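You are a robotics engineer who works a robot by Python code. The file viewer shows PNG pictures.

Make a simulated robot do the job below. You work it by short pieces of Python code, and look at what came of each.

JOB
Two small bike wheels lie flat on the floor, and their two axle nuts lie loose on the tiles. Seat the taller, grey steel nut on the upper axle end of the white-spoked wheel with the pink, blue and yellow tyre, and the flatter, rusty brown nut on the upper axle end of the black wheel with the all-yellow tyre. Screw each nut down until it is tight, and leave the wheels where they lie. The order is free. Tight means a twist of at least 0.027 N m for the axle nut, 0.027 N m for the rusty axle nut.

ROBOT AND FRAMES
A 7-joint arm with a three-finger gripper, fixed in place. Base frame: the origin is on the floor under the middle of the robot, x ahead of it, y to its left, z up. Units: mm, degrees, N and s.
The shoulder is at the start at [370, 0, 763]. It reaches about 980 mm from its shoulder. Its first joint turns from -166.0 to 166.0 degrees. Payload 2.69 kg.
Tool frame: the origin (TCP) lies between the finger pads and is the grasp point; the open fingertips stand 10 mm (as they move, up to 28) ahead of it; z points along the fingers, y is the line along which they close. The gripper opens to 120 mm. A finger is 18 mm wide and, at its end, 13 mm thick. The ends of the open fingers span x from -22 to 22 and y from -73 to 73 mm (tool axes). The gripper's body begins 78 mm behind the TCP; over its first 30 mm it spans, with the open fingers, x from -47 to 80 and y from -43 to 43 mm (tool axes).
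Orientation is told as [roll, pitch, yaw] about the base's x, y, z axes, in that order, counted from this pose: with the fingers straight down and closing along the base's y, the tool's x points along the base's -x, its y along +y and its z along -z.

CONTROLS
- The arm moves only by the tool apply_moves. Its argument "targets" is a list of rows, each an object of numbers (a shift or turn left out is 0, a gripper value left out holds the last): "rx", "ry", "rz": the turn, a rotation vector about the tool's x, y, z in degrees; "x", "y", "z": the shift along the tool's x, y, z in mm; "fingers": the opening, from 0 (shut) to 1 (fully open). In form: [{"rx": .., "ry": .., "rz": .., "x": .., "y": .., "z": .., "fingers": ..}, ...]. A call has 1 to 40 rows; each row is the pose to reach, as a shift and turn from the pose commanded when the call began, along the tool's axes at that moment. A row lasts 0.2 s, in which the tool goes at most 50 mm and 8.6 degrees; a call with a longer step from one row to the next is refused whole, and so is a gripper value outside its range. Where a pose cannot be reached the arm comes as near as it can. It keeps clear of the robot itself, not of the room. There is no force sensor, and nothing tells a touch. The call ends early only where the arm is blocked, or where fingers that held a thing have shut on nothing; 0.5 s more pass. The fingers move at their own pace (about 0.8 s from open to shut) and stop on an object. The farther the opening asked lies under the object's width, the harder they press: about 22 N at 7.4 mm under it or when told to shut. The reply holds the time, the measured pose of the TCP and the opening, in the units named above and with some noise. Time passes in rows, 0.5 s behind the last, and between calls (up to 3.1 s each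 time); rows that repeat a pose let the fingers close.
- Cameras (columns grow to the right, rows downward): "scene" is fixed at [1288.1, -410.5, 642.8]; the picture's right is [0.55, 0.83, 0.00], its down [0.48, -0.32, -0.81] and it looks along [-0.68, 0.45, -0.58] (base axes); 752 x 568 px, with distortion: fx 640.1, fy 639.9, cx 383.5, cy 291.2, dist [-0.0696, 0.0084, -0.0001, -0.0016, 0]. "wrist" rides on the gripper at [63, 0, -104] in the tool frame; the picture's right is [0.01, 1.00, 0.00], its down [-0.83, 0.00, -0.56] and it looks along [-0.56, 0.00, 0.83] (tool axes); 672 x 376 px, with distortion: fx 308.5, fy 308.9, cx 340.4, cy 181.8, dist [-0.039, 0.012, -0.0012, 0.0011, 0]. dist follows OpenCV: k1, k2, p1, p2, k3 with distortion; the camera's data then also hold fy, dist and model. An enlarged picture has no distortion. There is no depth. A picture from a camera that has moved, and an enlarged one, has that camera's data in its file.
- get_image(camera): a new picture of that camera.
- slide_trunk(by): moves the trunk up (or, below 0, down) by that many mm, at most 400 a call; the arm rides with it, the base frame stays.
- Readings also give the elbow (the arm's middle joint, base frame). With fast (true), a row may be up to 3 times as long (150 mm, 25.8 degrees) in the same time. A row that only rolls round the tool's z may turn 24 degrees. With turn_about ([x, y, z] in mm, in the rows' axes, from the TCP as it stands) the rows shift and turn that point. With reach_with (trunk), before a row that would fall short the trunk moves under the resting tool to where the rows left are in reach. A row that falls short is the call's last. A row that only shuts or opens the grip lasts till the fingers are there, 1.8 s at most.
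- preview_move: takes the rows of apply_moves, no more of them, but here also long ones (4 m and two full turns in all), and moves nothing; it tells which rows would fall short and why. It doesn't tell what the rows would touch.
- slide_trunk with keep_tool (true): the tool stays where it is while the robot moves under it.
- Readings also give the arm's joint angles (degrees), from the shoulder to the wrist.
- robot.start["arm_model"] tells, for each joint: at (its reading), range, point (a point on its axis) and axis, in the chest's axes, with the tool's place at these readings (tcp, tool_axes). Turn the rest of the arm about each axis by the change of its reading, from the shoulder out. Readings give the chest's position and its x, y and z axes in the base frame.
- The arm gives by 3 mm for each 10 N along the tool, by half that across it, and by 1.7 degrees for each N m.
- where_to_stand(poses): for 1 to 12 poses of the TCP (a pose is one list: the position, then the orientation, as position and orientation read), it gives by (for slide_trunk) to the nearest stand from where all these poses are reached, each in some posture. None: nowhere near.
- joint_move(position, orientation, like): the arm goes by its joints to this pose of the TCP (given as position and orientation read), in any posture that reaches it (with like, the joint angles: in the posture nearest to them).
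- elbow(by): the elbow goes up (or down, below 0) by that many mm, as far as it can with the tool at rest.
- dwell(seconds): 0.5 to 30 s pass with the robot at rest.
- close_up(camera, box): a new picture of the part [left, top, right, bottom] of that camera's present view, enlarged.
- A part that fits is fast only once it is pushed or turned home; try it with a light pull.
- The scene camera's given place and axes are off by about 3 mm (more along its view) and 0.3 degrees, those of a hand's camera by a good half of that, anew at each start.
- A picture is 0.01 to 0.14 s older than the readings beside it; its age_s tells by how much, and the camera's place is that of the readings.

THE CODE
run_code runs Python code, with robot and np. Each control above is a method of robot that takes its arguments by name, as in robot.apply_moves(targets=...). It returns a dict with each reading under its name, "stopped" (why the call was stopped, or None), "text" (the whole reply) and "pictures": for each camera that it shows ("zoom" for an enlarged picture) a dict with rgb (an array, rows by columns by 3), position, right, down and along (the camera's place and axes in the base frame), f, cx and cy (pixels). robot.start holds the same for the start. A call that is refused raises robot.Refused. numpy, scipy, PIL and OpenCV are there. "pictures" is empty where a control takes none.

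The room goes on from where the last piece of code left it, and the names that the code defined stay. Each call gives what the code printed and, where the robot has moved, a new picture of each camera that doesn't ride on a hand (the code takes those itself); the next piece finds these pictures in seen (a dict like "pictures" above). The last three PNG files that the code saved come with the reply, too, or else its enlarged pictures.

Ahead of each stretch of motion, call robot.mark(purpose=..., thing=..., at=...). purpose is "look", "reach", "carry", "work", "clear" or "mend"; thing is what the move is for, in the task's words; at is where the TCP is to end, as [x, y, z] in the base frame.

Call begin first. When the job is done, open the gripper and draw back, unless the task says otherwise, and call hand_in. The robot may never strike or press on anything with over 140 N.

Request:
begin()

```text
The code runs in /workdir/runs/start0.
time_s: 0.0
position: [431.2, -234.2, 324.3]
orientation: [0.0, 0.0, -0.2]
width: 120.1
joint angles: [53.4, 69.6, -18.9, 142.3, -31.8, -35.1, -33.3]
elbow: [588.5, -313.8, 865.0]
trunk travel left (down, up): [-59.0, 526.0]
chest position: [370.5, -0.7, 761.0]
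chest axes: [[1.0, 0.0004, -0.0012], [-0.0004, 1.0, 0.0006], [0.0012, -0.0006, 1.0]]
at 0 s; pictures: scene
```

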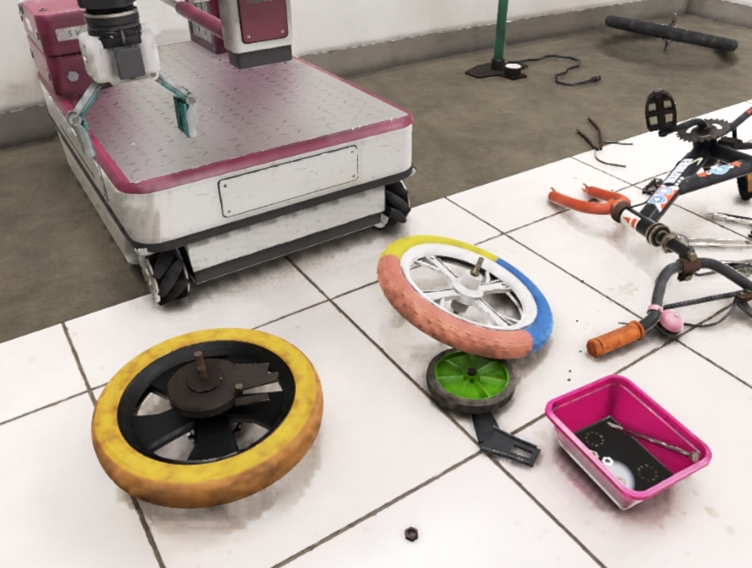

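```python
import numpy as np, cv2
from PIL import Image
print(robot.start.keys())
print(robot.start['text'])
print(robot.start['arm_model'])
def save(p,name): Image.fromarray(p['rgb']).save(name)
r=robot.get_image(camera='scene'); S=r['pictures']['scene']; print({k:v for k,v in S.items() if k!='rgb'})
r=robot.get_image(camera='wrist'); W0=r['pictures']['wrist']; print({k:v for k,v in W0.items() if k!='rgb'})
Image.fromarray(S['rgb']).resize((1504,1136),Image.LANCZOS).save('s.png')
save(W0,'w.png')
```

```text
dict_keys(['stopped', 'text', 'time_s', 'position', 'orientation', 'width', 'joint angles', 'elbow', 'trunk travel left (down, up)', 'chest position', 'chest axes', 'pictures', 'arm_model'])
time_s: 0.0
position: [431.2, -234.2, 324.3]
orientation: [0.0, 0.0, -0.2]
width: 120.1
joint angles: [53.4, 69.6, -18.9, 142.3, -31.8, -35.1, -33.3]
elbow: [588.5, -313.8, 865.0]
trunk travel left (down, up): [-59.0, 526.0]
chest position: [370.5, -0.7, 761.0]
chest axes: [[1.0, 0.0004, -0.0012], [-0.0004, 1.0, 0.0006], [0.0012, -0.0006, 1.0]]
{'at': [53.43, 69.64, -18.87, 142.27, -31.84, -35.12, -33.3], 'range': [[-164.0, 164.0], [-84.0, 118.0], [-147.0, 147.0], [2.0, 147.0], [-164.0, 164.0], [-115.0, 115.0], [-172.0, 172.0]], 'point': [[-0.7, 0.4, -156.1], [-0.9, 0.4, 1.7], [64.8, -88.1, 42.7], [215.6, -312.4, 104.4], [173.5, -309.0, -5.6], [60.0, -234.4, -199.2], [60.1, -234.5, -269.2]], 'axis': [[0.0012, -0.0006, -1.0], [0.8031, 0.5959, 0.0006], [0.5582, -0.7527, 0.349], [0.8273, 0.4733, -0.3026], [-0.4798, 0.3153, -0.8188], [0.5488, 0.836, 0.0003], [0.0014, -0.0005, -1.0]], 'slides': [False, False, False, False, False, False, False], 'tcp': [60.3, -234.6, -434.6], 'tool_axes': [[-1.0, -0.0003, -0.0014], [-0.0003, 1.0, -0.0005], [0.0014, -0.0005, -1.0]]}
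{'position': array([1288.1, -410.5,  642.8]), 'right': array([0.5537, 0.8327, 0.    ]), 'down': array([ 0.483 , -0.3212, -0.8146]), 'along': array([-0.6783,  0.451 , -0.5801]), 'f': 640.1, 'cx': 383.5, 'cy': 291.2, 'fy': 639.9, 'dist': array([-0.0696,  0.0084, -0.0001, -0.0016,  0.    ]), 'model': 'radial', 'age_s': 0.114}
{'position': array([ 367.7, -233.2,  429.8]), 'right': array([-4.9e-03,  1.0e+00,  9.0e-04]), 'down': array([0.8321, 0.0036, 0.5547]), 'along': array([ 0.5547,  0.0034, -0.8321]), 'f': 308.5, 'cx': 340.4, 'cy': 181.8, 'fy': 308.9, 'dist': array([-0.039 ,  0.012 , -0.0012,  0.0011,  0.    ]), 'model': 'radial', 'age_s': 0.121}
at 0 s; pictures: s.png, w.png
```

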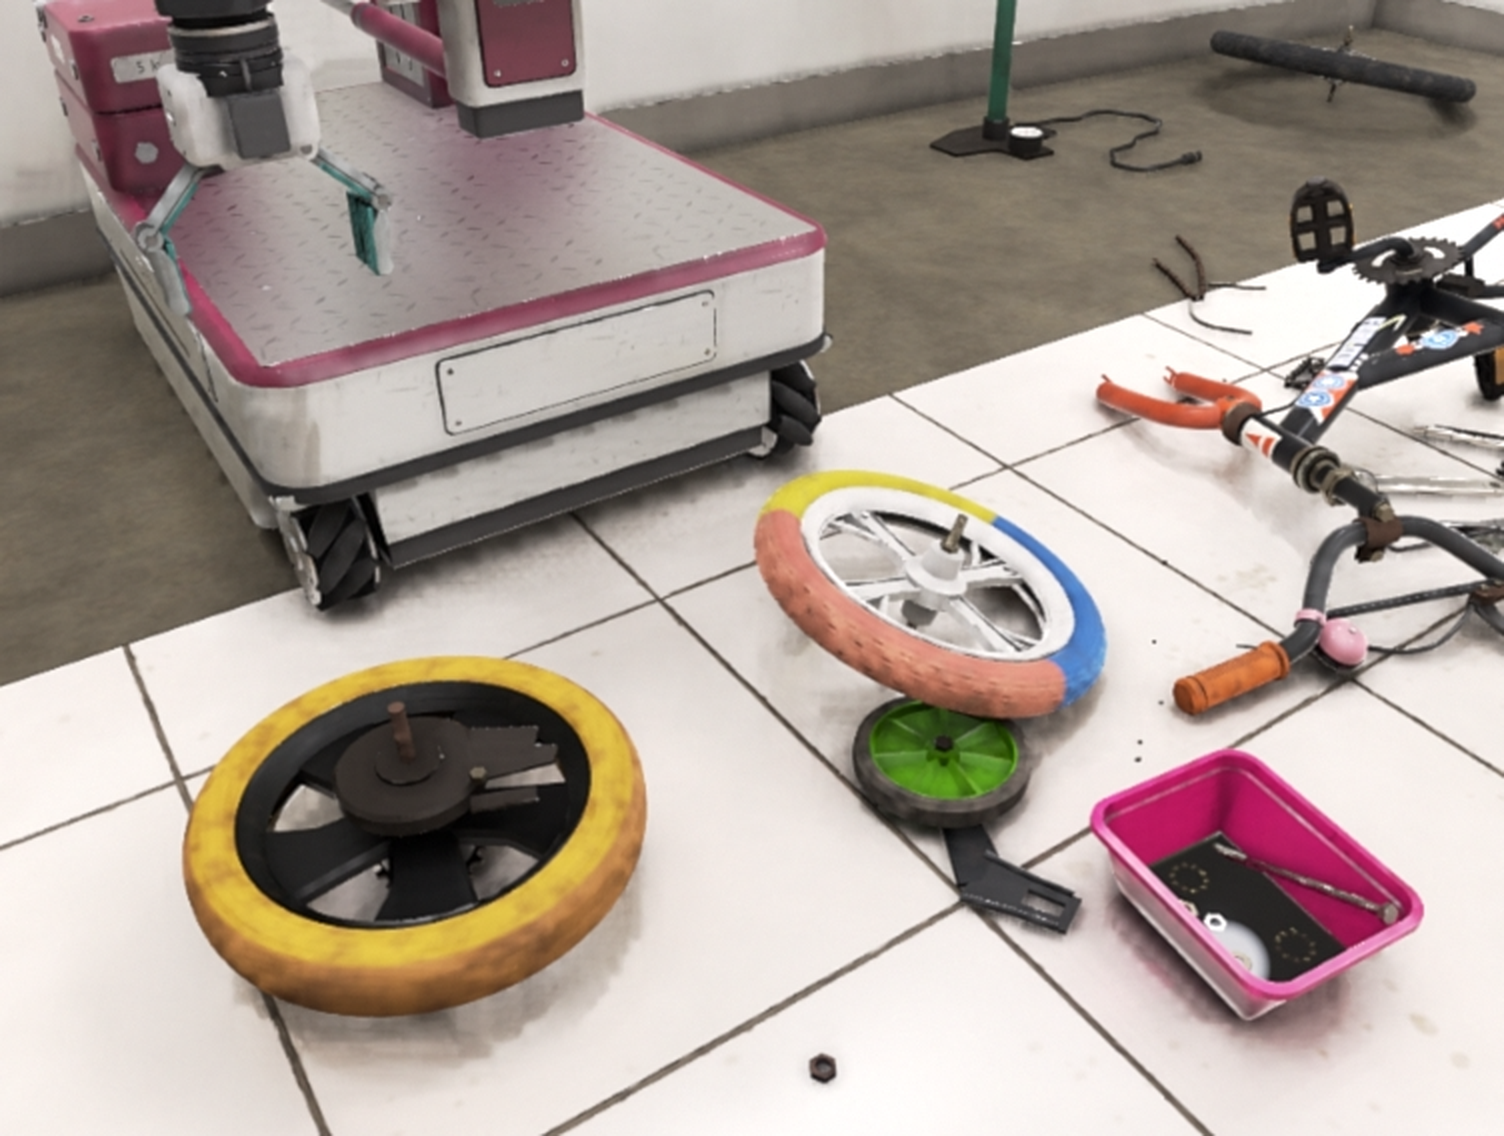

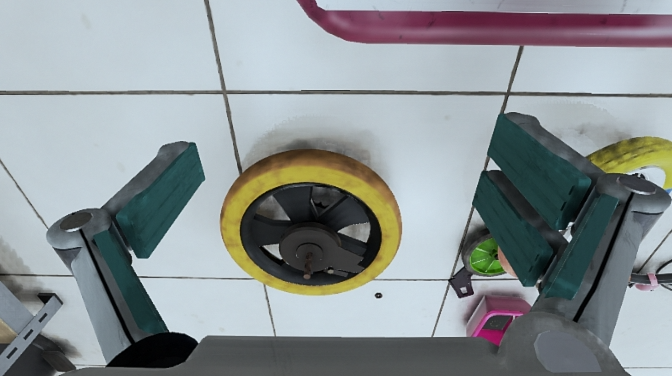

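```python
def cu(cam,box,name=None):
    p=robot.close_up(camera=cam,box=box)['pictures']['zoom']
    if name: save(p,name)
    return p
Z1=cu('scene',[381,512,441,557],'z1.png'); print({k:v for k,v in Z1.items() if k!='rgb'}, Z1['rgb'].shape)
Z2=cu('scene',[155,335,275,425],'z2.png')
Z3=cu('scene',[420,240,530,323],'z3.png')
```

```text
{'position': array([1288.1, -410.5,  642.8]), 'right': array([0.5537, 0.8327, 0.    ]), 'down': array([ 0.483 , -0.3212, -0.8146]), 'along': array([-0.6783,  0.451 , -0.5801]), 'f': 7787.5, 'cx': 35.0, 'cy': -2710.1, 'age_s': 0.114} (567, 752, 3)
at 0 s; pictures: z1.png, z2.png, z3.png
```

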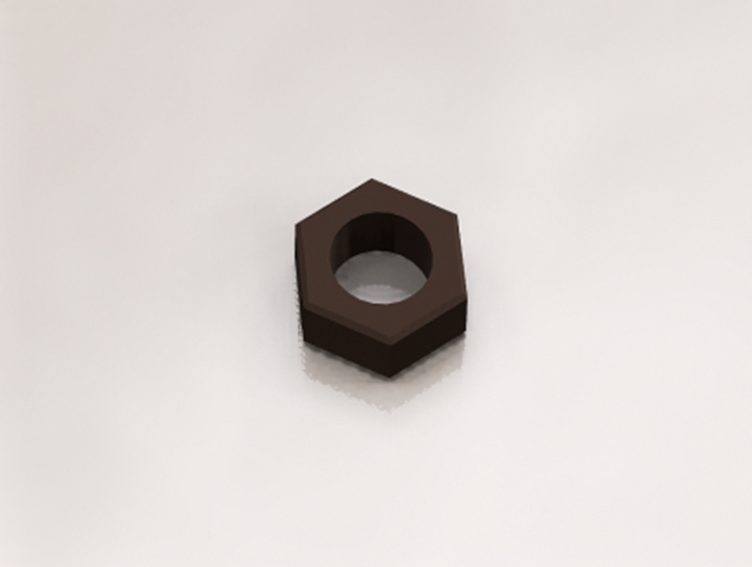

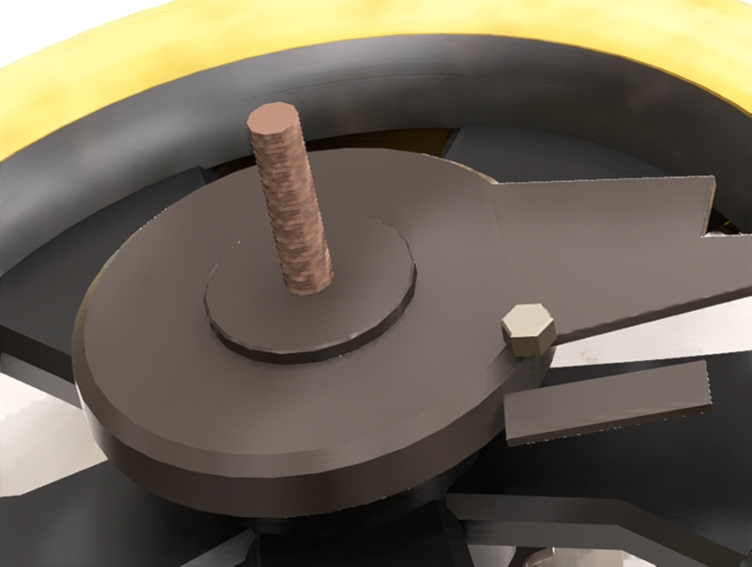

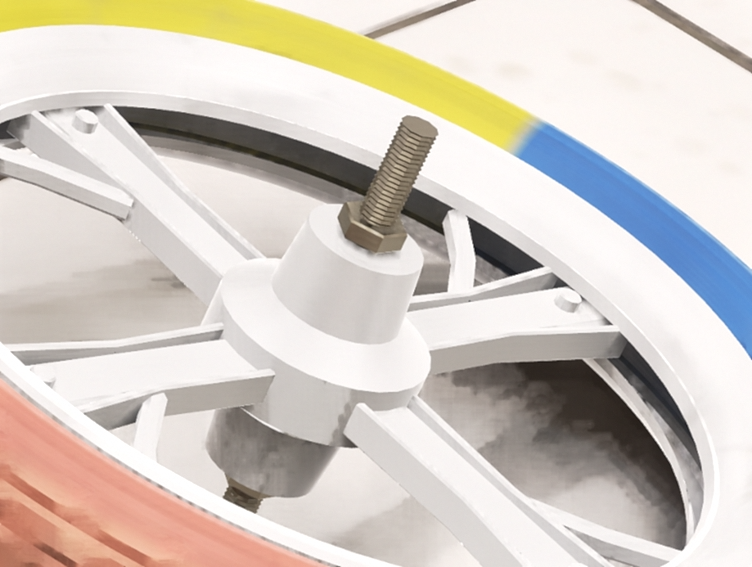

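```python
A=cu('wrist',[200,130,480,330],'z1.png'); print(A['rgb'].shape)
B=cu('wrist',[420,100,672,340],'z2.png')
C=cu('scene',[500,270,752,460],'z3.png')
```

```text
(378, 672, 3)
at 0 s; pictures: z1.png, z2.png, z3.png
```

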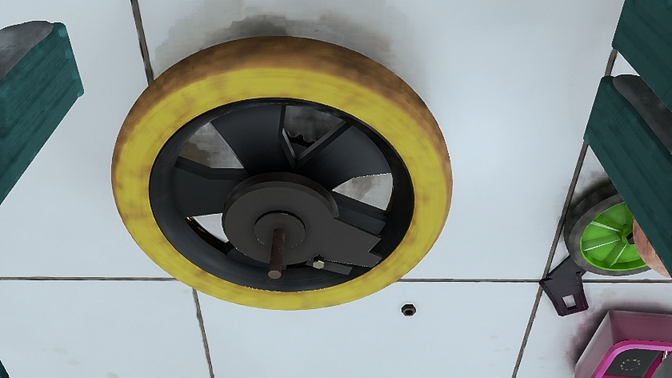

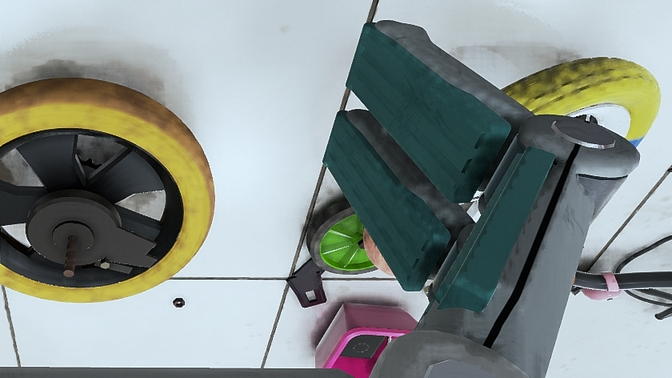

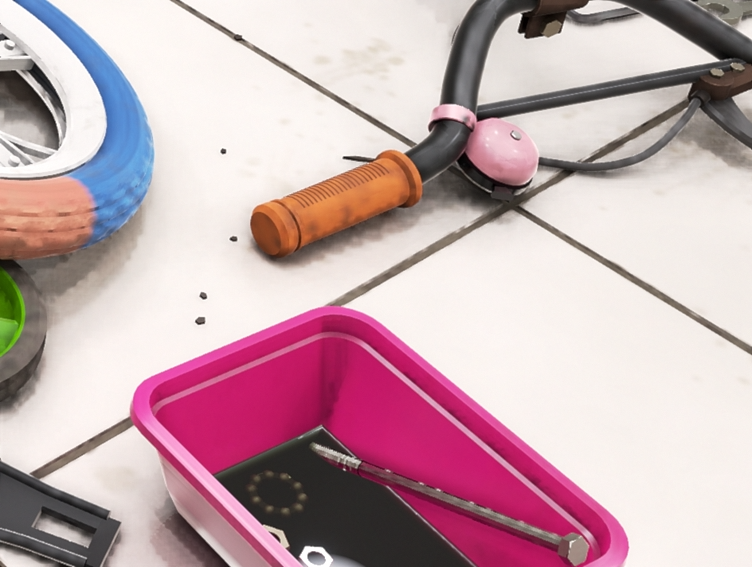

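```python
A=cu('scene',[230,180,500,383],'z1.png')
B=cu('scene',[280,365,550,568],'z2.png')
C=cu('scene',[0,300,356,568],'z3.png')
```

```text
at 0 s; pictures: z1.png, z2.png, z3.png
```

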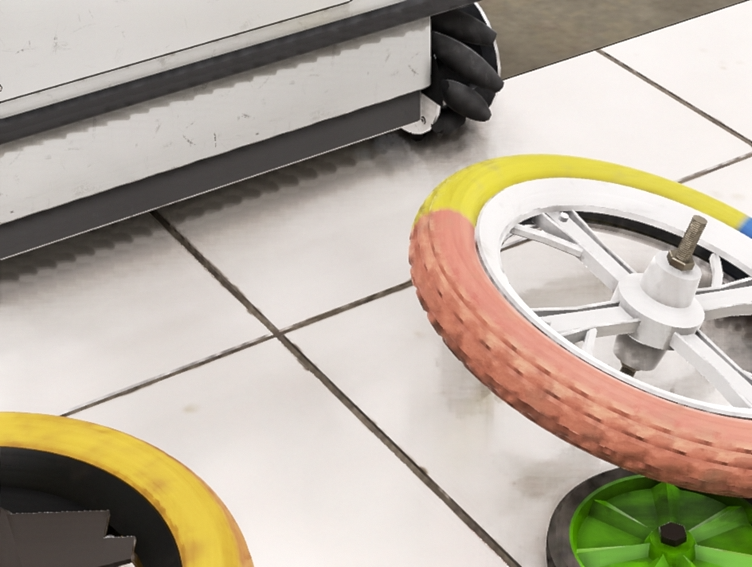

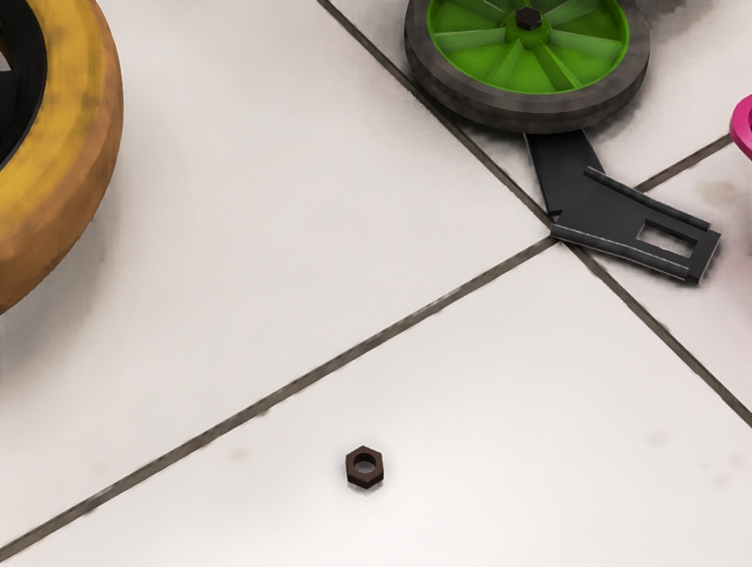

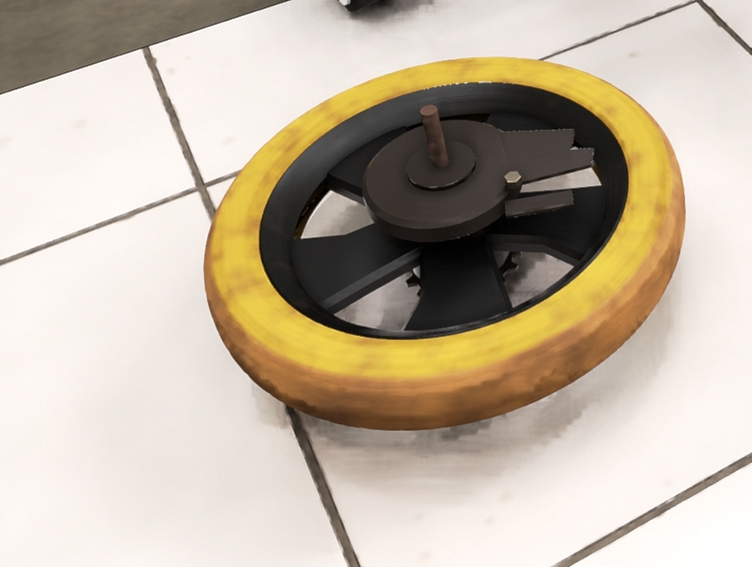

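```python
A=cu('scene',[482,90,752,293],'z1.png')
B=cu('scene',[482,365,752,568],'z2.png')
C=cu('wrist',[0,180,336,368],'z3.png')
```

```text
at 0 s; pictures: z1.png, z2.png, z3.png
```

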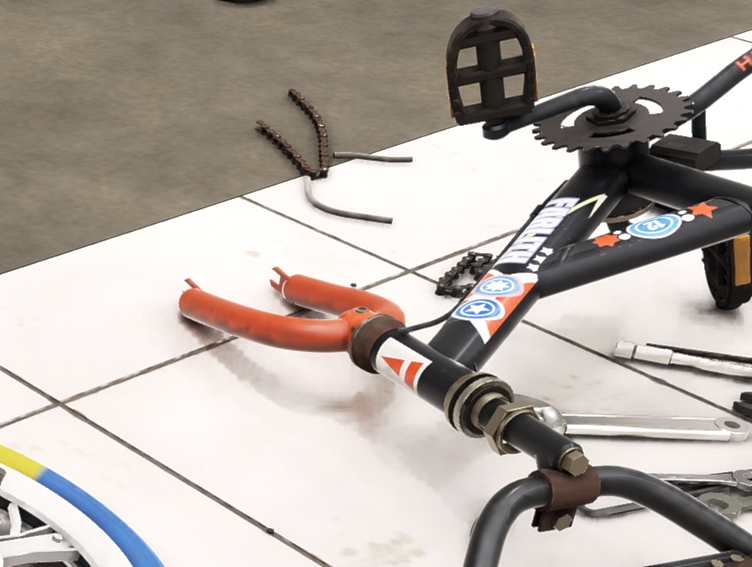

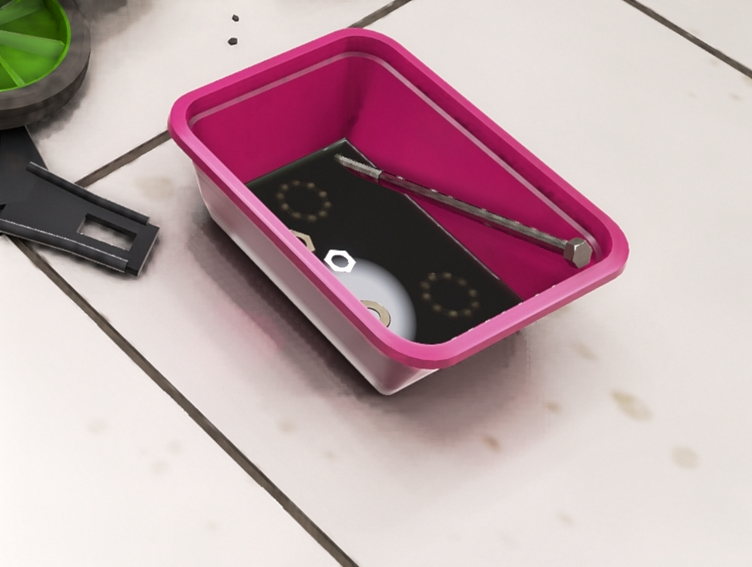

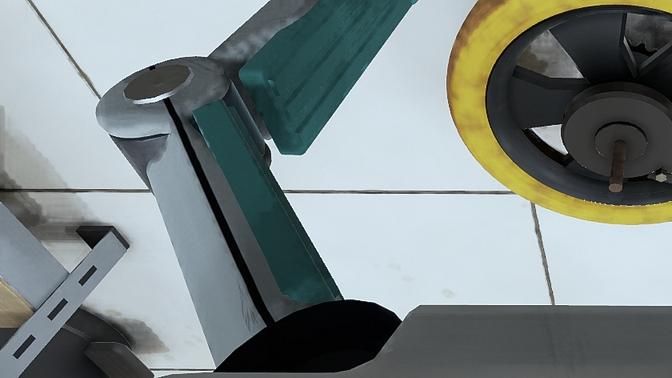

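```python
A=cu('scene',[395,240,535,345],'z1.png')
B=cu('wrist',[500,60,672,220],'z2.png')
C=cu('wrist',[540,200,672,330],'z3.png')
```

```text
at 0 s; pictures: z1.png, z2.png, z3.png
```

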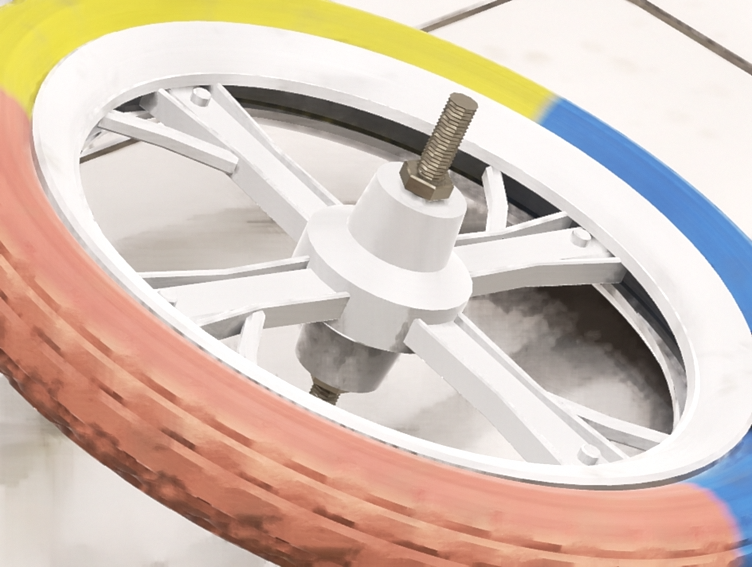

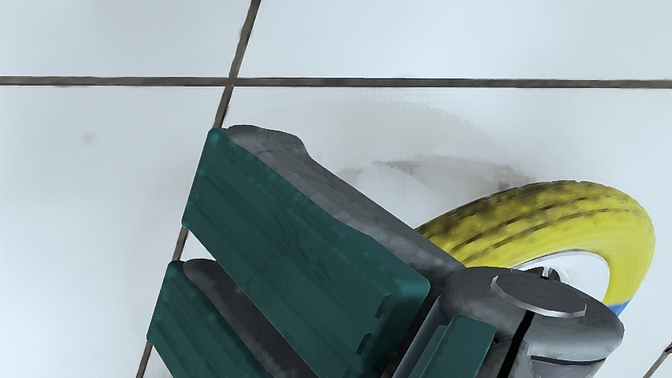

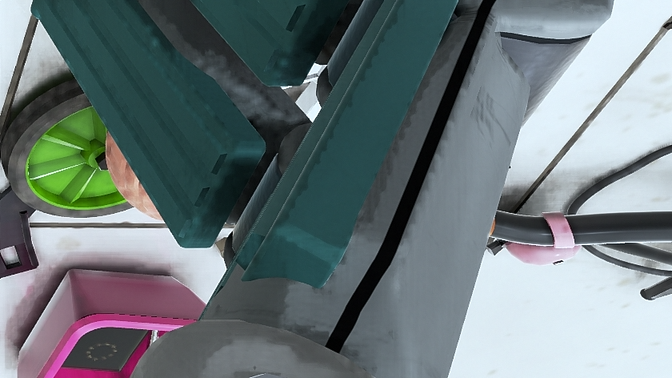

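```python
from scipy.spatial.transform import Rotation as Rot
from scipy.optimize import least_squares
def camR(p):
    R=np.stack([p['right'],p['down'],p['along']],1).astype(float)
    U,_,Vt=np.linalg.svd(R); return U@Vt
def ray(p,uv):
    uv=np.atleast_2d(np.array(uv,float))
    fy=p.get('fy',p['f'])
    if 'dist' in p and p['dist'] is not None:
        K=np.array([[p['f'],0,p['cx']],[0,fy,p['cy']],[0,0,1]])
        n=cv2.undistortPoints(uv.reshape(-1,1,2),K,np.array(p['dist'],float)).reshape(-1,2)
    else:
        n=np.stack([(uv[:,0]-p['cx'])/p['f'],(uv[:,1]-p['cy'])/fy],1)
    d=np.c_[n,np.ones(len(n))]@camR(p).T
    return d/np.linalg.norm(d,axis=1,keepdims=True)
def proj(p,X):
    X=np.atleast_2d(np.array(X,float)); c=(X-p['position'])@camR(p)
    fy=p.get('fy',p['f'])
    x=c[:,0]/c[:,2]; y=c[:,1]/c[:,2]
    if 'dist' in p and p['dist'] is not None:
        k1,k2,p1,p2,k3=p['dist']; r2=x*x+y*y; s=1+k1*r2+k2*r2*r2+k3*r2**3
        x,y=x*s+2*p1*x*y+p2*(r2+2*x*x), y*s+p1*(r2+2*y*y)+2*p2*x*y
    return np.stack([x*p['f']+p['cx'],y*fy+p['cy']],1)
def onz(p,uv,z=0):
    d=ray(p,uv); t=(z-p['position'][2])/d[:,2]; return p['position']+d*t[:,None]
def tri(obs):
    A=np.zeros((3,3));b=np.zeros(3)
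    for p,uv in obs:
        d=ray(p,uv)[0]; M=np.eye(3)-np.outer(d,d); A+=M; b+=M@p['position']
    X=np.linalg.solve(A,b)
    res=[np.linalg.norm(np.cross(X-p['position'],ray(p,uv)[0])) for p,uv in obs]
    return X,res
np.set_printoptions(precision=3,suppress=True,linewidth=150)
top=[(372,179),(458,214),(467,299),(391,345),(304,309),(295,225)]
for z in (5,6,7):
    T=onz(Z1,top,z); print(z,T.mean(0),np.linalg.norm(T-T.mean(0),axis=1), np.degrees(np.arctan2(*(T-T.mean(0))[:,1::-1].T)))
    print(T[3],onz(Z1,(390,378),0))
A=cu('scene',[50,20,230,170],'z1.png')
WY=cu('wrist',[270,235,360,286],'z2.png')
WN=cu('wrist',[350,280,406,311],'z3.png')
```

```text
5 [ 952.061 -148.853    5.   ] [8.605 8.789 8.629 8.561 8.724 8.681] [ 149.969   90.426   29.801  -29.689  -89.592 -149.394]
[ 959.498 -153.093    5.   ] [[ 959.594 -153.112    0.   ]]
6 [ 952.588 -149.263    6.   ] [8.592 8.775 8.616 8.547 8.711 8.668] [ 149.969   90.426   29.801  -29.689  -89.592 -149.394]
[ 960.013 -153.497    6.   ] [[ 959.594 -153.112    0.   ]]
7 [ 953.115 -149.674    7.   ] [8.578 8.761 8.602 8.534 8.697 8.654] [ 149.969   90.426   29.801  -29.689  -89.592 -149.394]
[ 960.529 -153.9      7.   ] [[ 959.594 -153.112    0.   ]]
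at 0 s; pictures: z1.png, z2.png, z3.png
```

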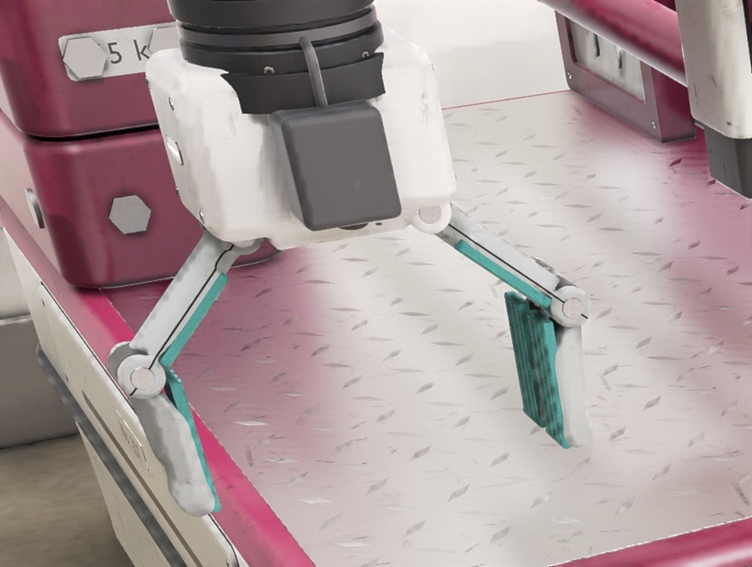

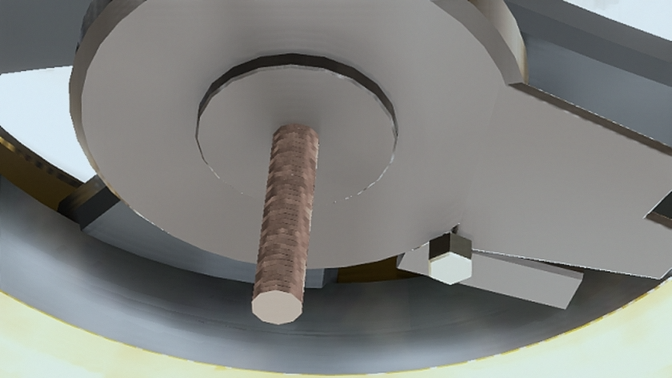

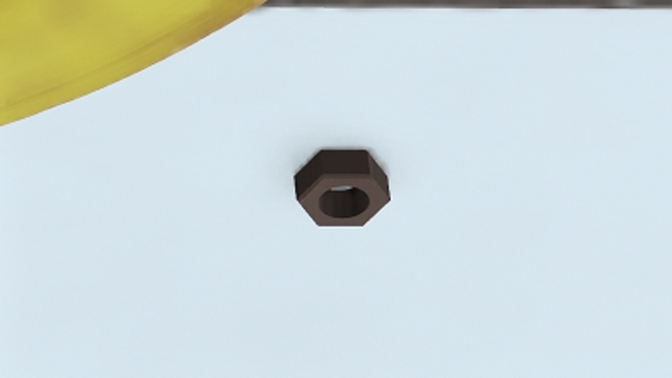

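```python
print('nut',tri([(Z1,(381.5,258)),(WN,(343.5,201.5))]))
print(onz(WN,(343.5,201.5),6),onz(Z1,(381.5,258),6))
tipY,r1=tri([(Z2,(273,119)),(WY,(276.5,307))]); baseY,r2=tri([(Z2,(310,282)),(WY,(297,135))])
print(tipY,r1,baseY,r2); a=tipY-baseY; print(np.linalg.norm(a),a/np.linalg.norm(a))
print('bolt',tri([(Z2,(528,320)),(WY,(451,268))]))
print(np.linalg.norm(tipY-Z2['position'])*51/Z2['f'])
print(onz(S,[(0,568),(376,568),(752,568),(752,300),(470,330),(430,250),(540,300),(620,450)],0))
print(onz(W0,[(100,345),(340,336),(500,336),(600,250),(650,150)],0))
```

```text
nut (array([ 952.711, -147.404,    7.017]), [np.float64(1.9035046993059206), np.float64(1.903504699305862)])
[[ 955.188 -145.276    6.   ]] [[ 952.319 -149.031    6.   ]]
[ 703.936 -278.309  155.843] [np.float64(1.6708604448870796), np.float64(1.6708604448871398)] [ 703.639 -278.059  113.889] [np.float64(1.7335781202345044), np.float64(1.733578120234468)]
41.955628936386034 [ 0.007 -0.006  1.   ]
bolt (array([ 739.513, -247.861,  116.69 ]), [np.float64(1.8149951023491533), np.float64(1.814995102349152)])
9.990240015670526
[[ 740.811 -553.162    0.   ]
 [ 963.67  -204.311    0.   ]
 [1200.538  136.731    0.   ]
 [ 914.164  609.477    0.   ]
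 [ 702.064  145.231    0.   ]
 [ 472.793  238.023    0.   ]
 [ 705.975  297.45     0.   ]
 [1002.708  148.325    0.   ]]
[[1188.299 -880.314   -0.   ]
 [1126.438 -230.358    0.   ]
 [1130.73   182.356    0.   ]
 [ 817.93   292.957    0.   ]
 [ 591.457  265.534    0.   ]]
at 0 s; pictures: none, as the robot has not moved
```

```python
R0=np.diag([-1.,1,-1])
def Rof(o): return Rot.from_euler('xyz',o,degrees=True).as_matrix()@R0
def oof(R): return Rot.from_matrix(R@R0.T).as_euler('xyz',degrees=True)
F1=cu('wrist',[440,100,600,220],'z1.png')
F2=cu('wrist',[120,120,260,200],'z2.png')
F3=cu('scene',[155,90,225,143],'z3.png')
for yaw in (-30,0,30):
    print(robot.where_to_stand(poses=[[953,-147,28,0,0,yaw],[704,-278,190,0,0,yaw]])['text'])
```

```text
by: None
by: None
by: None
at 0 s; pictures: scene, z1.png, z2.png, z3.png
```

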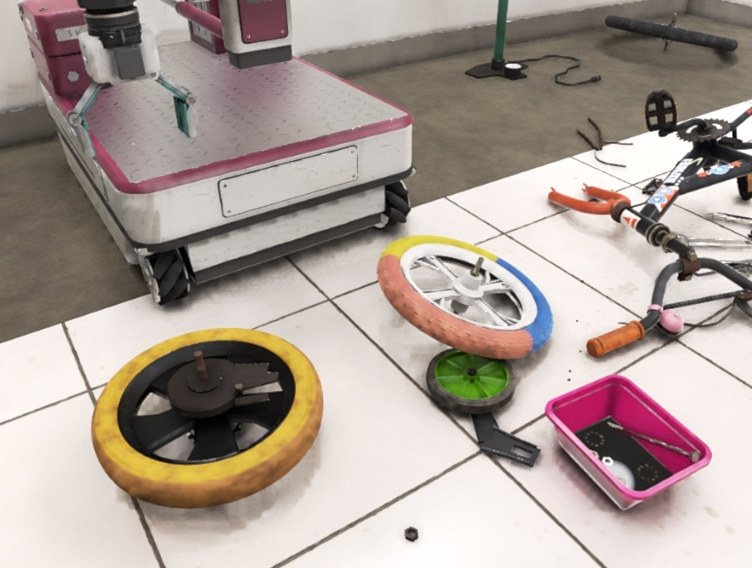

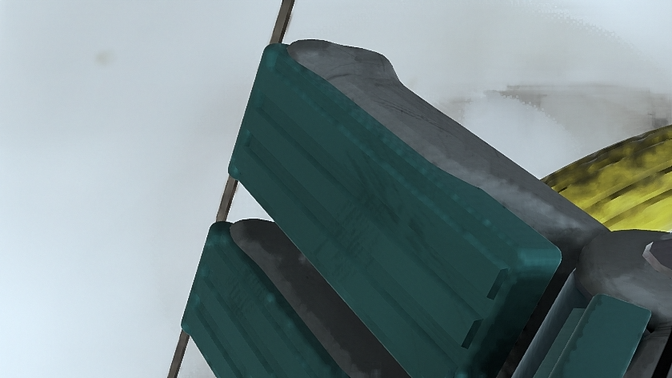

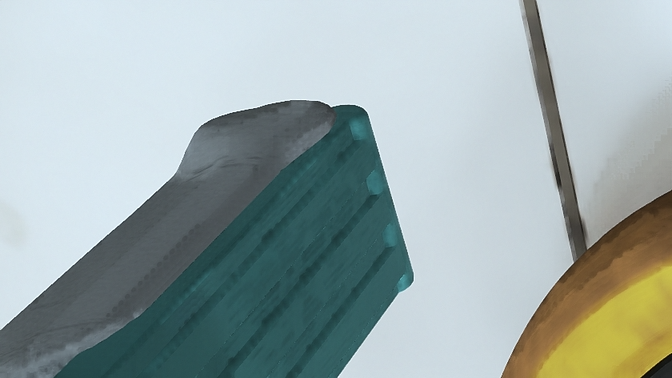

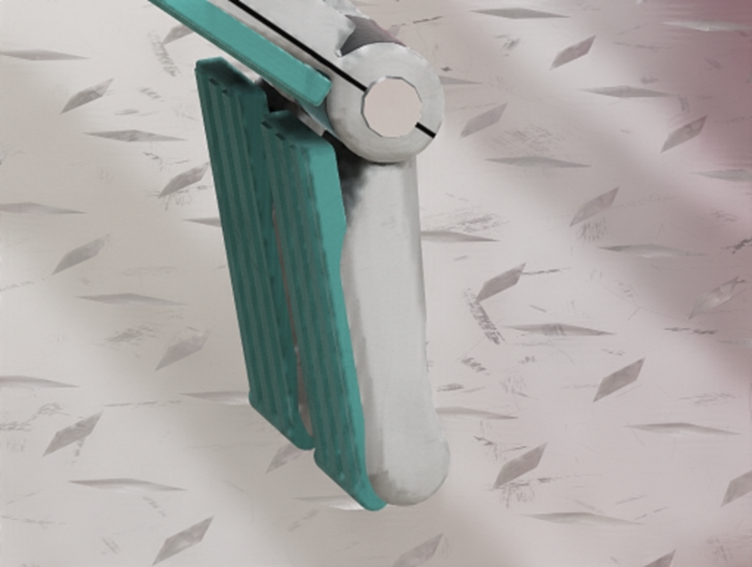

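```python
for pit in (0,-2,-4,-6,-8,-12,-16):
    print(pit,[robot.where_to_stand(poses=[[953,-147,z,0,pit,-14]])['text'] for z in (28,60,120)])
st=robot.start
Rt=Rof(st['orientation']); Pt=np.array(st['position'])
def ony(p,uv,y,Rt,Pt):
    d=ray(p,uv)@Rt; o=(p['position']-Pt)@Rt
    return o+d*((y-o[1])/d[:,1])[:,None]
print((F1['position']-Pt)@Rt)
print(ony(F1,[(267,45),(229,173),(212,224),(181,326),(515,262)],60,Rt,Pt))
print(ony(F2,[(367,108),(414,282)],-60,Rt,Pt))
```

```text
0 ['by: None', 'by: None', 'by: None']
-2 ['by: None', 'by: None', 'by: None']
-4 ['by: None', 'by: None', 'by: None']
-6 ['by: None', 'by: None', 'by: 0.0']
-8 ['by: None', 'by: None', 'by: 0.0']
-12 ['by: None', 'by: None', 'by: 0.0']
-16 ['by: None', 'by: None', 'by: 0.0']
[  63.503    0.778 -105.5  ]
[[ 22.112  60.      2.647]
 [  5.029  60.      2.249]
 [ -2.851  60.      2.523]
 [-19.917  60.      2.349]
 [ 21.782  60.    -43.024]]
[[  4.904 -60.     11.526]
 [-13.713 -60.     11.146]]
at 0 s; pictures: scene
```

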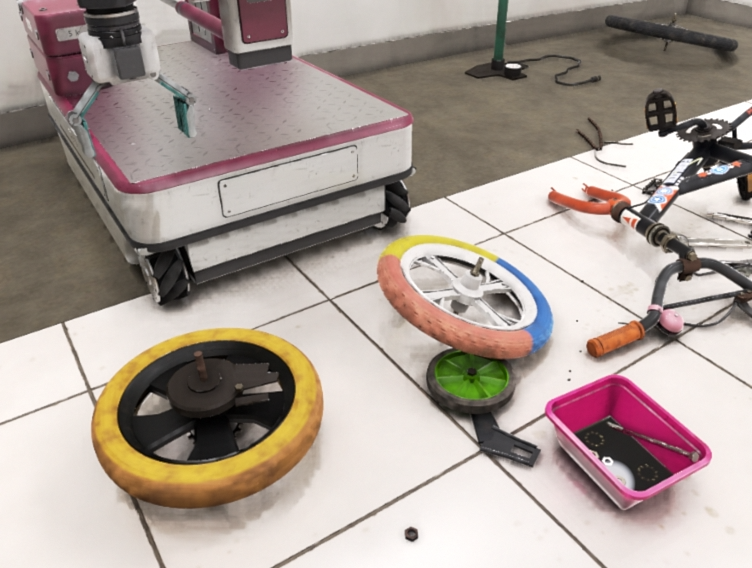

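```python
def row(Pc,Rc,P,R,f=None):
    d=Rc.T@(np.array(P,float)-Pc); rv=Rot.from_matrix(Rc.T@R).as_rotvec(degrees=True)
    r=dict(x=float(d[0]),y=float(d[1]),z=float(d[2]),rx=float(rv[0]),ry=float(rv[1]),rz=float(rv[2]))
    if f is not None: r['fingers']=float(f)
    return r
for z,pit in ((28,0),(87,0),(87,-4),(87,-8),(87,-12),(28,-8),(28,-20)):
    r=robot.preview_move(targets=[row(Pt,Rt,[900,-150,250],Rof([0,pit,-14])),row(Pt,Rt,[953,-147,z],Rof([0,pit,-14]))])
    print(z,pit,r['text'])
```

```text
28 0 would fall short: row 2 (row 2: joint 2 at its end (1 is at the shoulder); short by 47.0 mm and 0.0 degrees; no clear posture reaches the last pose from here; with reach_with the robot looks for a place from which the rows are in reach)
87 0 every row is in reach
87 -4 every row is in reach
87 -8 every row is in reach
87 -12 every row is in reach
28 -8 would fall short: row 2 (row 2: joint 2 at its end (1 is at the shoulder); short by 20.0 mm and 0.0 degrees; the last pose is in reach with the trunk moved by -50.0 mm; with reach_with the robot looks for a place from which the rows are in reach)
28 -20 every row is in reach
at 0 s; pictures: scene
```

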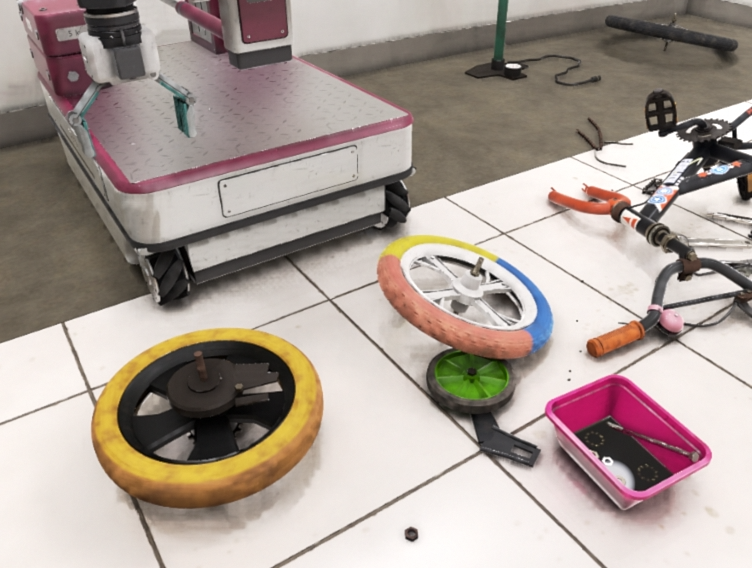

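```python
AM=robot.start['arm_model']; q0=np.array(AM['at']); PT=np.array(AM['point']); AX=np.array(AM['axis']); AX/=np.linalg.norm(AX,axis=1,keepdims=True); RG=np.array(AM['range'])
def fk(q,chest=np.array([370.5,-0.7,761.0])):
    R=np.eye(3); t=np.zeros(3)
    for i in range(7):
        Ri=Rot.from_rotvec(AX[i]*np.radians(q[i]-q0[i])).as_matrix(); ti=PT[i]-Ri@PT[i]
        t=R@ti+t; R=R@Ri
    return R@np.array(AM['tcp'])+t+chest, R@np.array(AM['tool_axes']).T
def ik(P,R,qs,chest):
    def f(q):
        p,r=fk(q,chest); return np.r_[p-P,3*Rot.from_matrix(r.T@R).as_rotvec(degrees=True),0.002*(q-qs)]
    s=least_squares(f,np.clip(qs,RG[:,0]+.01,RG[:,1]-.01),bounds=(RG[:,0],RG[:,1])); return s.x,np.linalg.norm(s.fun[:6])
ch=np.array([370.5,-0.7,761-59.])
for pit in (0,-2,-4,-8):
    print(pit,ik(np.array([953,-147,27.]),Rof([0,pit,-14]),np.array([14,100,0,60,0,-30,0.]),ch))
for z in (85,82,79,76):
    r=robot.preview_move(targets=[row(Pt,Rt,[900,-150,250],Rof([0,0,0])),row(Pt,Rt,[955,-147,z],Rof([0,0,0]))])
    print(z,r['text'])
print(r.keys())
```

```text
0 (array([ 14.118, 118.   ,   0.04 ,  17.913,  -0.034,  43.665,  -0.106]), np.float64(2.0466229264211058))
-2 (array([ 14.118, 115.176,   0.024,  24.554,  -0.007,  38.342,  -0.116]), np.float64(0.0007294478472427205))
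-4 (array([ 14.123, 112.316,   0.03 ,  31.515,  -0.011,  32.242,  -0.12 ]), np.float64(0.00042697851909932115))
-8 (array([ 14.135, 109.053,   0.045,  40.372,  -0.022,  22.647,  -0.126]), np.float64(0.00024602867224059817))
85 every row is in reach
82 would fall short: row 2 (row 2: joint 2 at its end (1 is at the shoulder); short by 5.0 mm and 0.0 degrees; the last pose is in reach with the trunk moved by -50.0 mm; with reach_with the robot looks for a place from which the rows are in reach)
79 would fall short: row 2 (row 2: joint 2 at its end (1 is at the shoulder); short by 7.0 mm and 0.0 degrees; the last pose is in reach with the trunk moved by -50.0 mm; with reach_with the robot looks for a place from which the rows are in reach)
76 would fall short: row 2 (row 2: joint 2 at its end (1 is at the shoulder); short by 9.0 mm and 0.0 degrees; the last pose is in reach with the trunk moved by -50.0 mm; with reach_with the robot looks for a place from which the rows are in reach)
dict_keys(['stopped', 'text', 'would fall short', 'pictures'])
at 0 s; pictures: scene
```

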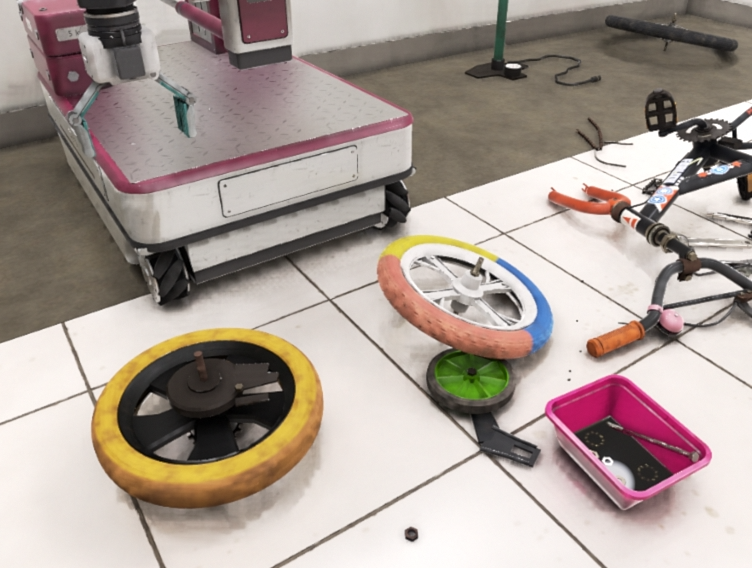

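```python
def ortho(p,xr=(250,1200),yr=(-800,800),s=2.0,z=0):
    xs=np.arange(xr[0],xr[1],s); ys=np.arange(yr[0],yr[1],s)
    X,Y=np.meshgrid(xs,ys,indexing='ij'); P=np.c_[X.ravel(),Y.ravel(),np.full(X.size,z)]
    uv=proj(p,P); c=(P-p['position'])@camR(p); uv[(c[:,2]<1)|(np.hypot(c[:,0],c[:,1])>1.6*c[:,2])]=-10
    uv=uv.reshape(X.shape+(2,)).astype(np.float32)
    im=cv2.remap(p['rgb'],uv[...,0],uv[...,1],cv2.INTER_LINEAR)
    cv2.circle(im,(int((0-yr[0])/s),int((370-xr[0])/s)),int(650/s),(255,0,0),1)
    return im
Image.fromarray(np.vstack([ortho(S,s=1.3),ortho(W0,s=1.3)])).save('o.png')
```

```text
at 0 s; pictures: o.png
```

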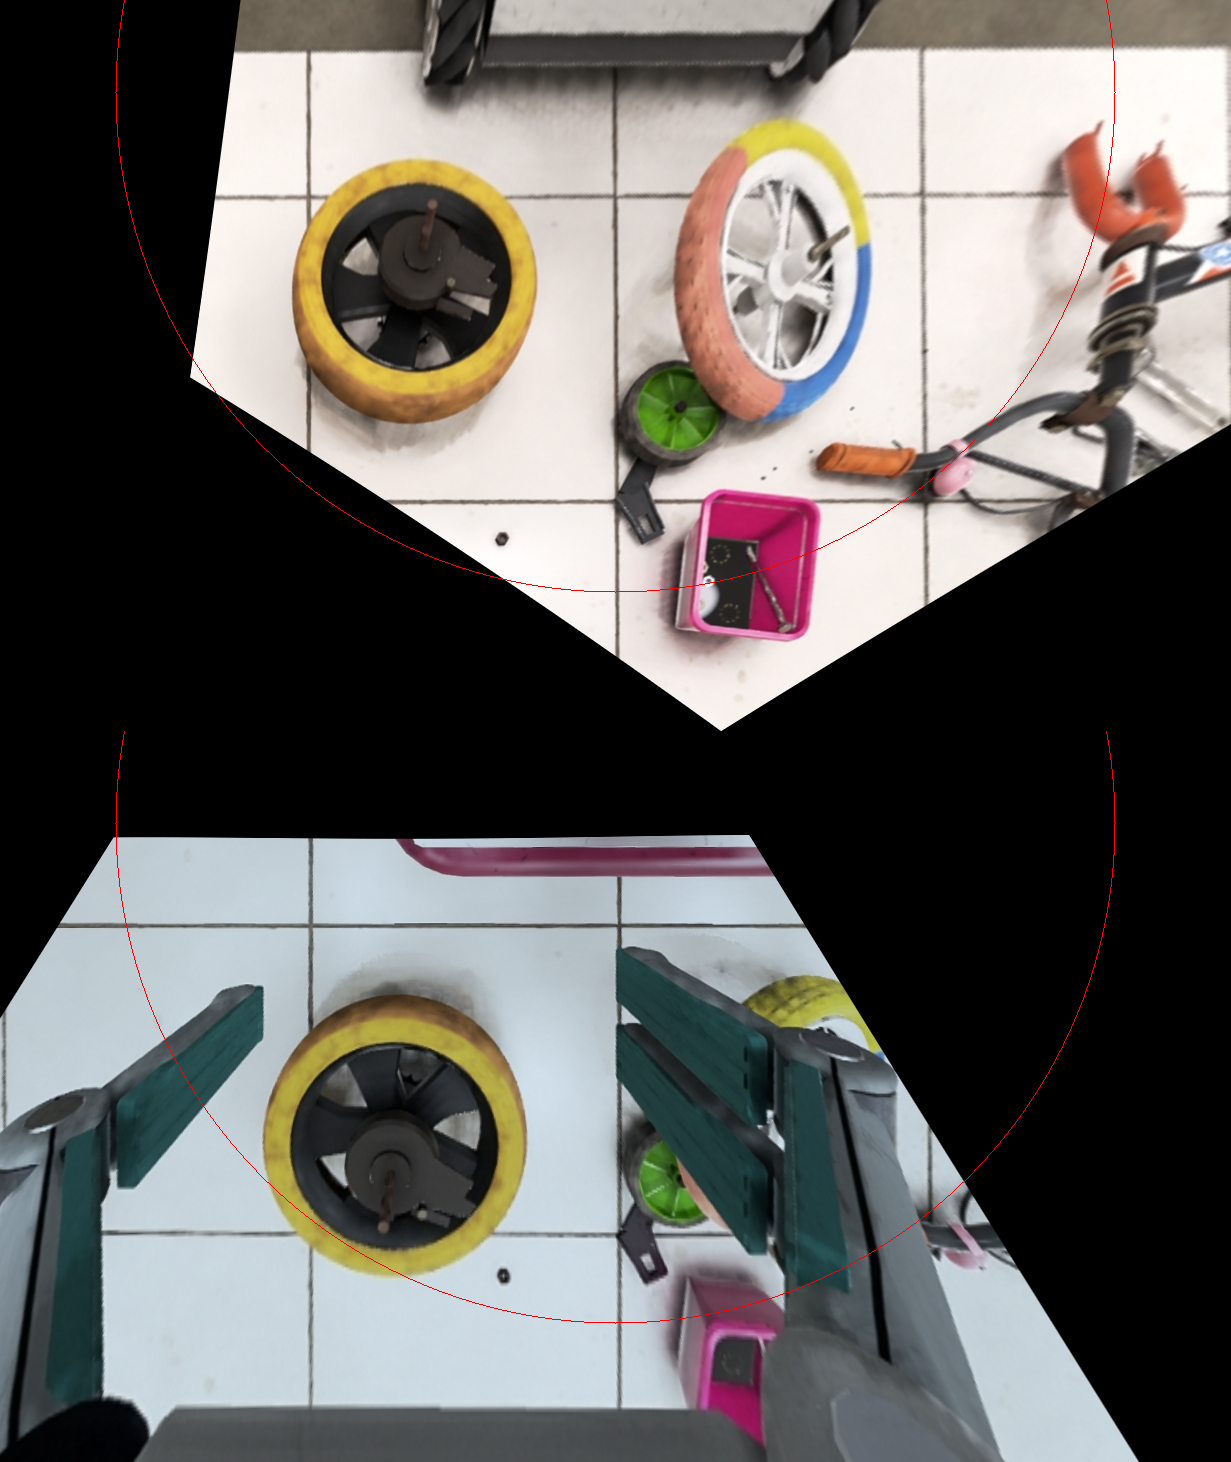

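```python
from scipy.spatial.transform import Slerp
def meas(n=8):
    rs=[robot.get_image(camera='wrist') for _ in range(n)]
    P=np.array([r['position'] for r in rs]); Rm=Rot.from_matrix([Rof(r['orientation']) for r in rs])
    return P.mean(0),Rm.mean().as_matrix(),rs,P.std(0)
P_,R_,rs,sd=meas(10); print(P_,oof(R_),sd,[r['time_s'] for r in rs]); print(np.array([r['pictures']['wrist']['position'] for r in rs]))
CMD=dict(P=P_.copy(),R=R_.copy(),f=1.0)
def brief(r): print('t',r['time_s'],'pos',r['position'],'ori',r['orientation'],'w',r['width'],'q',r['joint angles'],'stop',r['stopped'])
def send(poses,**kw):
    rows=[row(CMD['P'],CMD['R'],P,R,f) for P,R,f in poses]
    r=robot.apply_moves(targets=rows,**kw)
    CMD['P']=np.array(poses[-1][0],float); CMD['R']=poses[-1][1].copy()
    for _,_,f in poses:
        if f is not None: CMD['f']=f
    if r['stopped']: print('STOPPED',r['text'])
    return r
def seg(P0,R0_,P1,R1,f0=None,f1=None,step=40,astep=7,ease=True,n=None):
    P0=np.array(P0,float);P1=np.array(P1,float)
    ang=np.degrees(Rot.from_matrix(R0_.T@R1).magnitude()); L=np.linalg.norm(P1-P0)
    if n is None: n=max(1,int(np.ceil(max(L/step,ang/astep))))
    w=np.ones(n)
    if ease and n>=3: w=np.r_[0.35,0.7,np.ones(n-2),0.7,0.35]
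    s=np.clip(np.cumsum(w)/w.sum(),0,1); sl=Slerp([0,1],Rot.from_matrix([R0_,R1]))
    return [(P0+(P1-P0)*t,sl(t).as_matrix(),None if f1 is None else f0+(f1-f0)*t) for t in s]
def go(P,R=None,f=None,**kw):
    R=CMD['R'] if R is None else R
    return send(seg(CMD['P'],CMD['R'],P,R,CMD['f'],f,**kw))
robot.mark(purpose='reach',thing='rusty axle nut',at=[950,-146,100])
r=go([950,-146,159],Rof([0,-2.2,-30]),36/120); brief(r)
r=robot.slide_trunk(by=-59); print(r['text'])
W1=robot.get_image(camera='wrist')['pictures']['wrist']; save(W1,'w.png')
```

```text
Traceback (most recent call last):
  File "code14", line 7, in <module>
    P_,R_,rs,sd=meas(10); print(P_,oof(R_),sd,[r['time_s'] for r in rs]); print(np.array([r['pictures']['wrist']['position'] for r in rs]))
                ~~~~^^^^
  File "code14", line 5, in meas
    P=np.array([r['position'] for r in rs]); Rm=Rot.from_matrix([Rof(r['orientation']) for r in rs])
                ~^^^^^^^^^^^^
KeyError: 'position'
at 0 s; pictures: none, as the robot has not moved
```

```python
for i in range(5):
    r=robot.get_image(camera='wrist'); p=r['pictures']['wrist']; print(r['text'],p['position'],p['right'].tolist(),p['along'].tolist())
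print(r.keys())
print((p['position']-Pt)@Rt, Rt.T@camR(p))
print(fk(np.array(st['joint angles'])), np.array(st['chest axes']).T@np.array(AM['tcp'])+st['chest position'])
```

```text
taken [ 367.7 -233.2  429.8] [-0.0049, 1.0, 0.0009] [0.5547, 0.0034, -0.8321]
taken [ 367.7 -233.2  429.8] [-0.0049, 1.0, 0.0009] [0.5547, 0.0034, -0.8321]
taken [ 367.7 -233.2  429.8] [-0.0049, 1.0, 0.0009] [0.5547, 0.0034, -0.8321]
taken [ 367.7 -233.2  429.8] [-0.0049, 1.0, 0.0009] [0.5547, 0.0034, -0.8321]
taken [ 367.7 -233.2  429.8] [-0.0049, 1.0, 0.0009] [0.5547, 0.0034, -0.8321]
dict_keys(['stopped', 'text', 'taken', 'pictures'])
[  63.503    0.778 -105.5  ] [[ 0.008 -0.832 -0.555]
 [ 1.     0.006  0.005]
 [-0.001 -0.555  0.832]]
(array([ 430.648, -235.427,  326.674]), array([[-1.   ,  0.   ,  0.001],
       [ 0.   ,  1.   , -0.001],
       [-0.001, -0.001, -1.   ]])) [ 430.372 -235.015  326.187]
at 0 s; pictures: none, as the robot has not moved
```

```python
CMD=dict(P=np.array([431,-234.5,325.]),R=Rof([0,0,-0.1]),f=1.0)
LOG=[]
def brief(r): print('t',r['time_s'],'pos',r['position'],'ori',r['orientation'],'w',r['width'],'q',r['joint angles'],'stop',r['stopped'],'| cmd',CMD['P'],oof(CMD['R']))
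def send(poses,**kw):
    rows=[row(CMD['P'],CMD['R'],P,R,f) for P,R,f in poses]
    r=robot.apply_moves(targets=rows,**kw)
    CMD['P']=np.array(poses[-1][0],float); CMD['R']=poses[-1][1].copy()
    for _,_,f in poses:
        if f is not None: CMD['f']=f
    if r['stopped']: print('STOPPED',r['text'])
    LOG.append((CMD['P'].copy(),CMD['R'].copy(),{k:v for k,v in r.items() if k!='pictures'}))
    return r
def seg(P0,R0_,P1,R1,f0=None,f1=None,step=40,astep=7,ease=True,n=None):
    P0=np.array(P0,float);P1=np.array(P1,float)
    ang=np.degrees(Rot.from_matrix(R0_.T@R1).magnitude()); L=np.linalg.norm(P1-P0)
    if n is None: n=max(1,int(np.ceil(max(L/step,ang/astep))))
    w=np.ones(n)
    if ease and n>=3: w=np.r_[0.35,0.7,np.ones(n-2),0.7,0.35]
    s=np.clip(np.cumsum(w)/w.sum(),0,1); sl=Slerp([0,1],Rot.from_matrix([R0_,R1]))
    return [(P0+(P1-P0)*t,sl(t).as_matrix(),None if f1 is None else f0+(f1-f0)*t) for t in s]
def go(P,R=None,f=None,**kw):
    R=CMD['R'] if R is None else R
    return send(seg(CMD['P'],CMD['R'],P,R,CMD['f'],f,**kw))
robot.mark(purpose='reach',thing='rusty axle nut',at=[950,-146,100])
r=go([950,-146,159],Rof([0,-2.2,-30]),32/120); brief(r)
r=robot.slide_trunk(by=-59); print(r['text']); r1=r
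W1=robot.get_image(camera='wrist')['pictures']['wrist']; save(W1,'w.png')
```

```text
t 4.5 pos [951.1, -143.0, 158.2] ori [-0.2, -2.2, -30.0] w 31.7 q [10.4, 96.6, -6.2, 54.2, 11.2, 27.6, 10.5] stop None | cmd [ 950. -146.  159.] [  0.   -2.2 -30. ]
time_s: 5.8
position: [948.7, -145.7, 102.2]
orientation: [-0.3, -2.2, -30.0]
width: 31.7
joint angles: [11.2, 96.7, -5.0, 53.4, 8.6, 28.0, 11.9]
elbow: [742.8, -79.3, 618.4]
trunk travel left (down, up): [0.0, 585.0]
chest position: [367.7, -0.7, 703.9]
chest axes: [[1.0, 0.0, -0.0016], [0.0, 1.0, 0.0001], [0.0016, -0.0001, 1.0]]
at 6 s; pictures: scene, w.png
```

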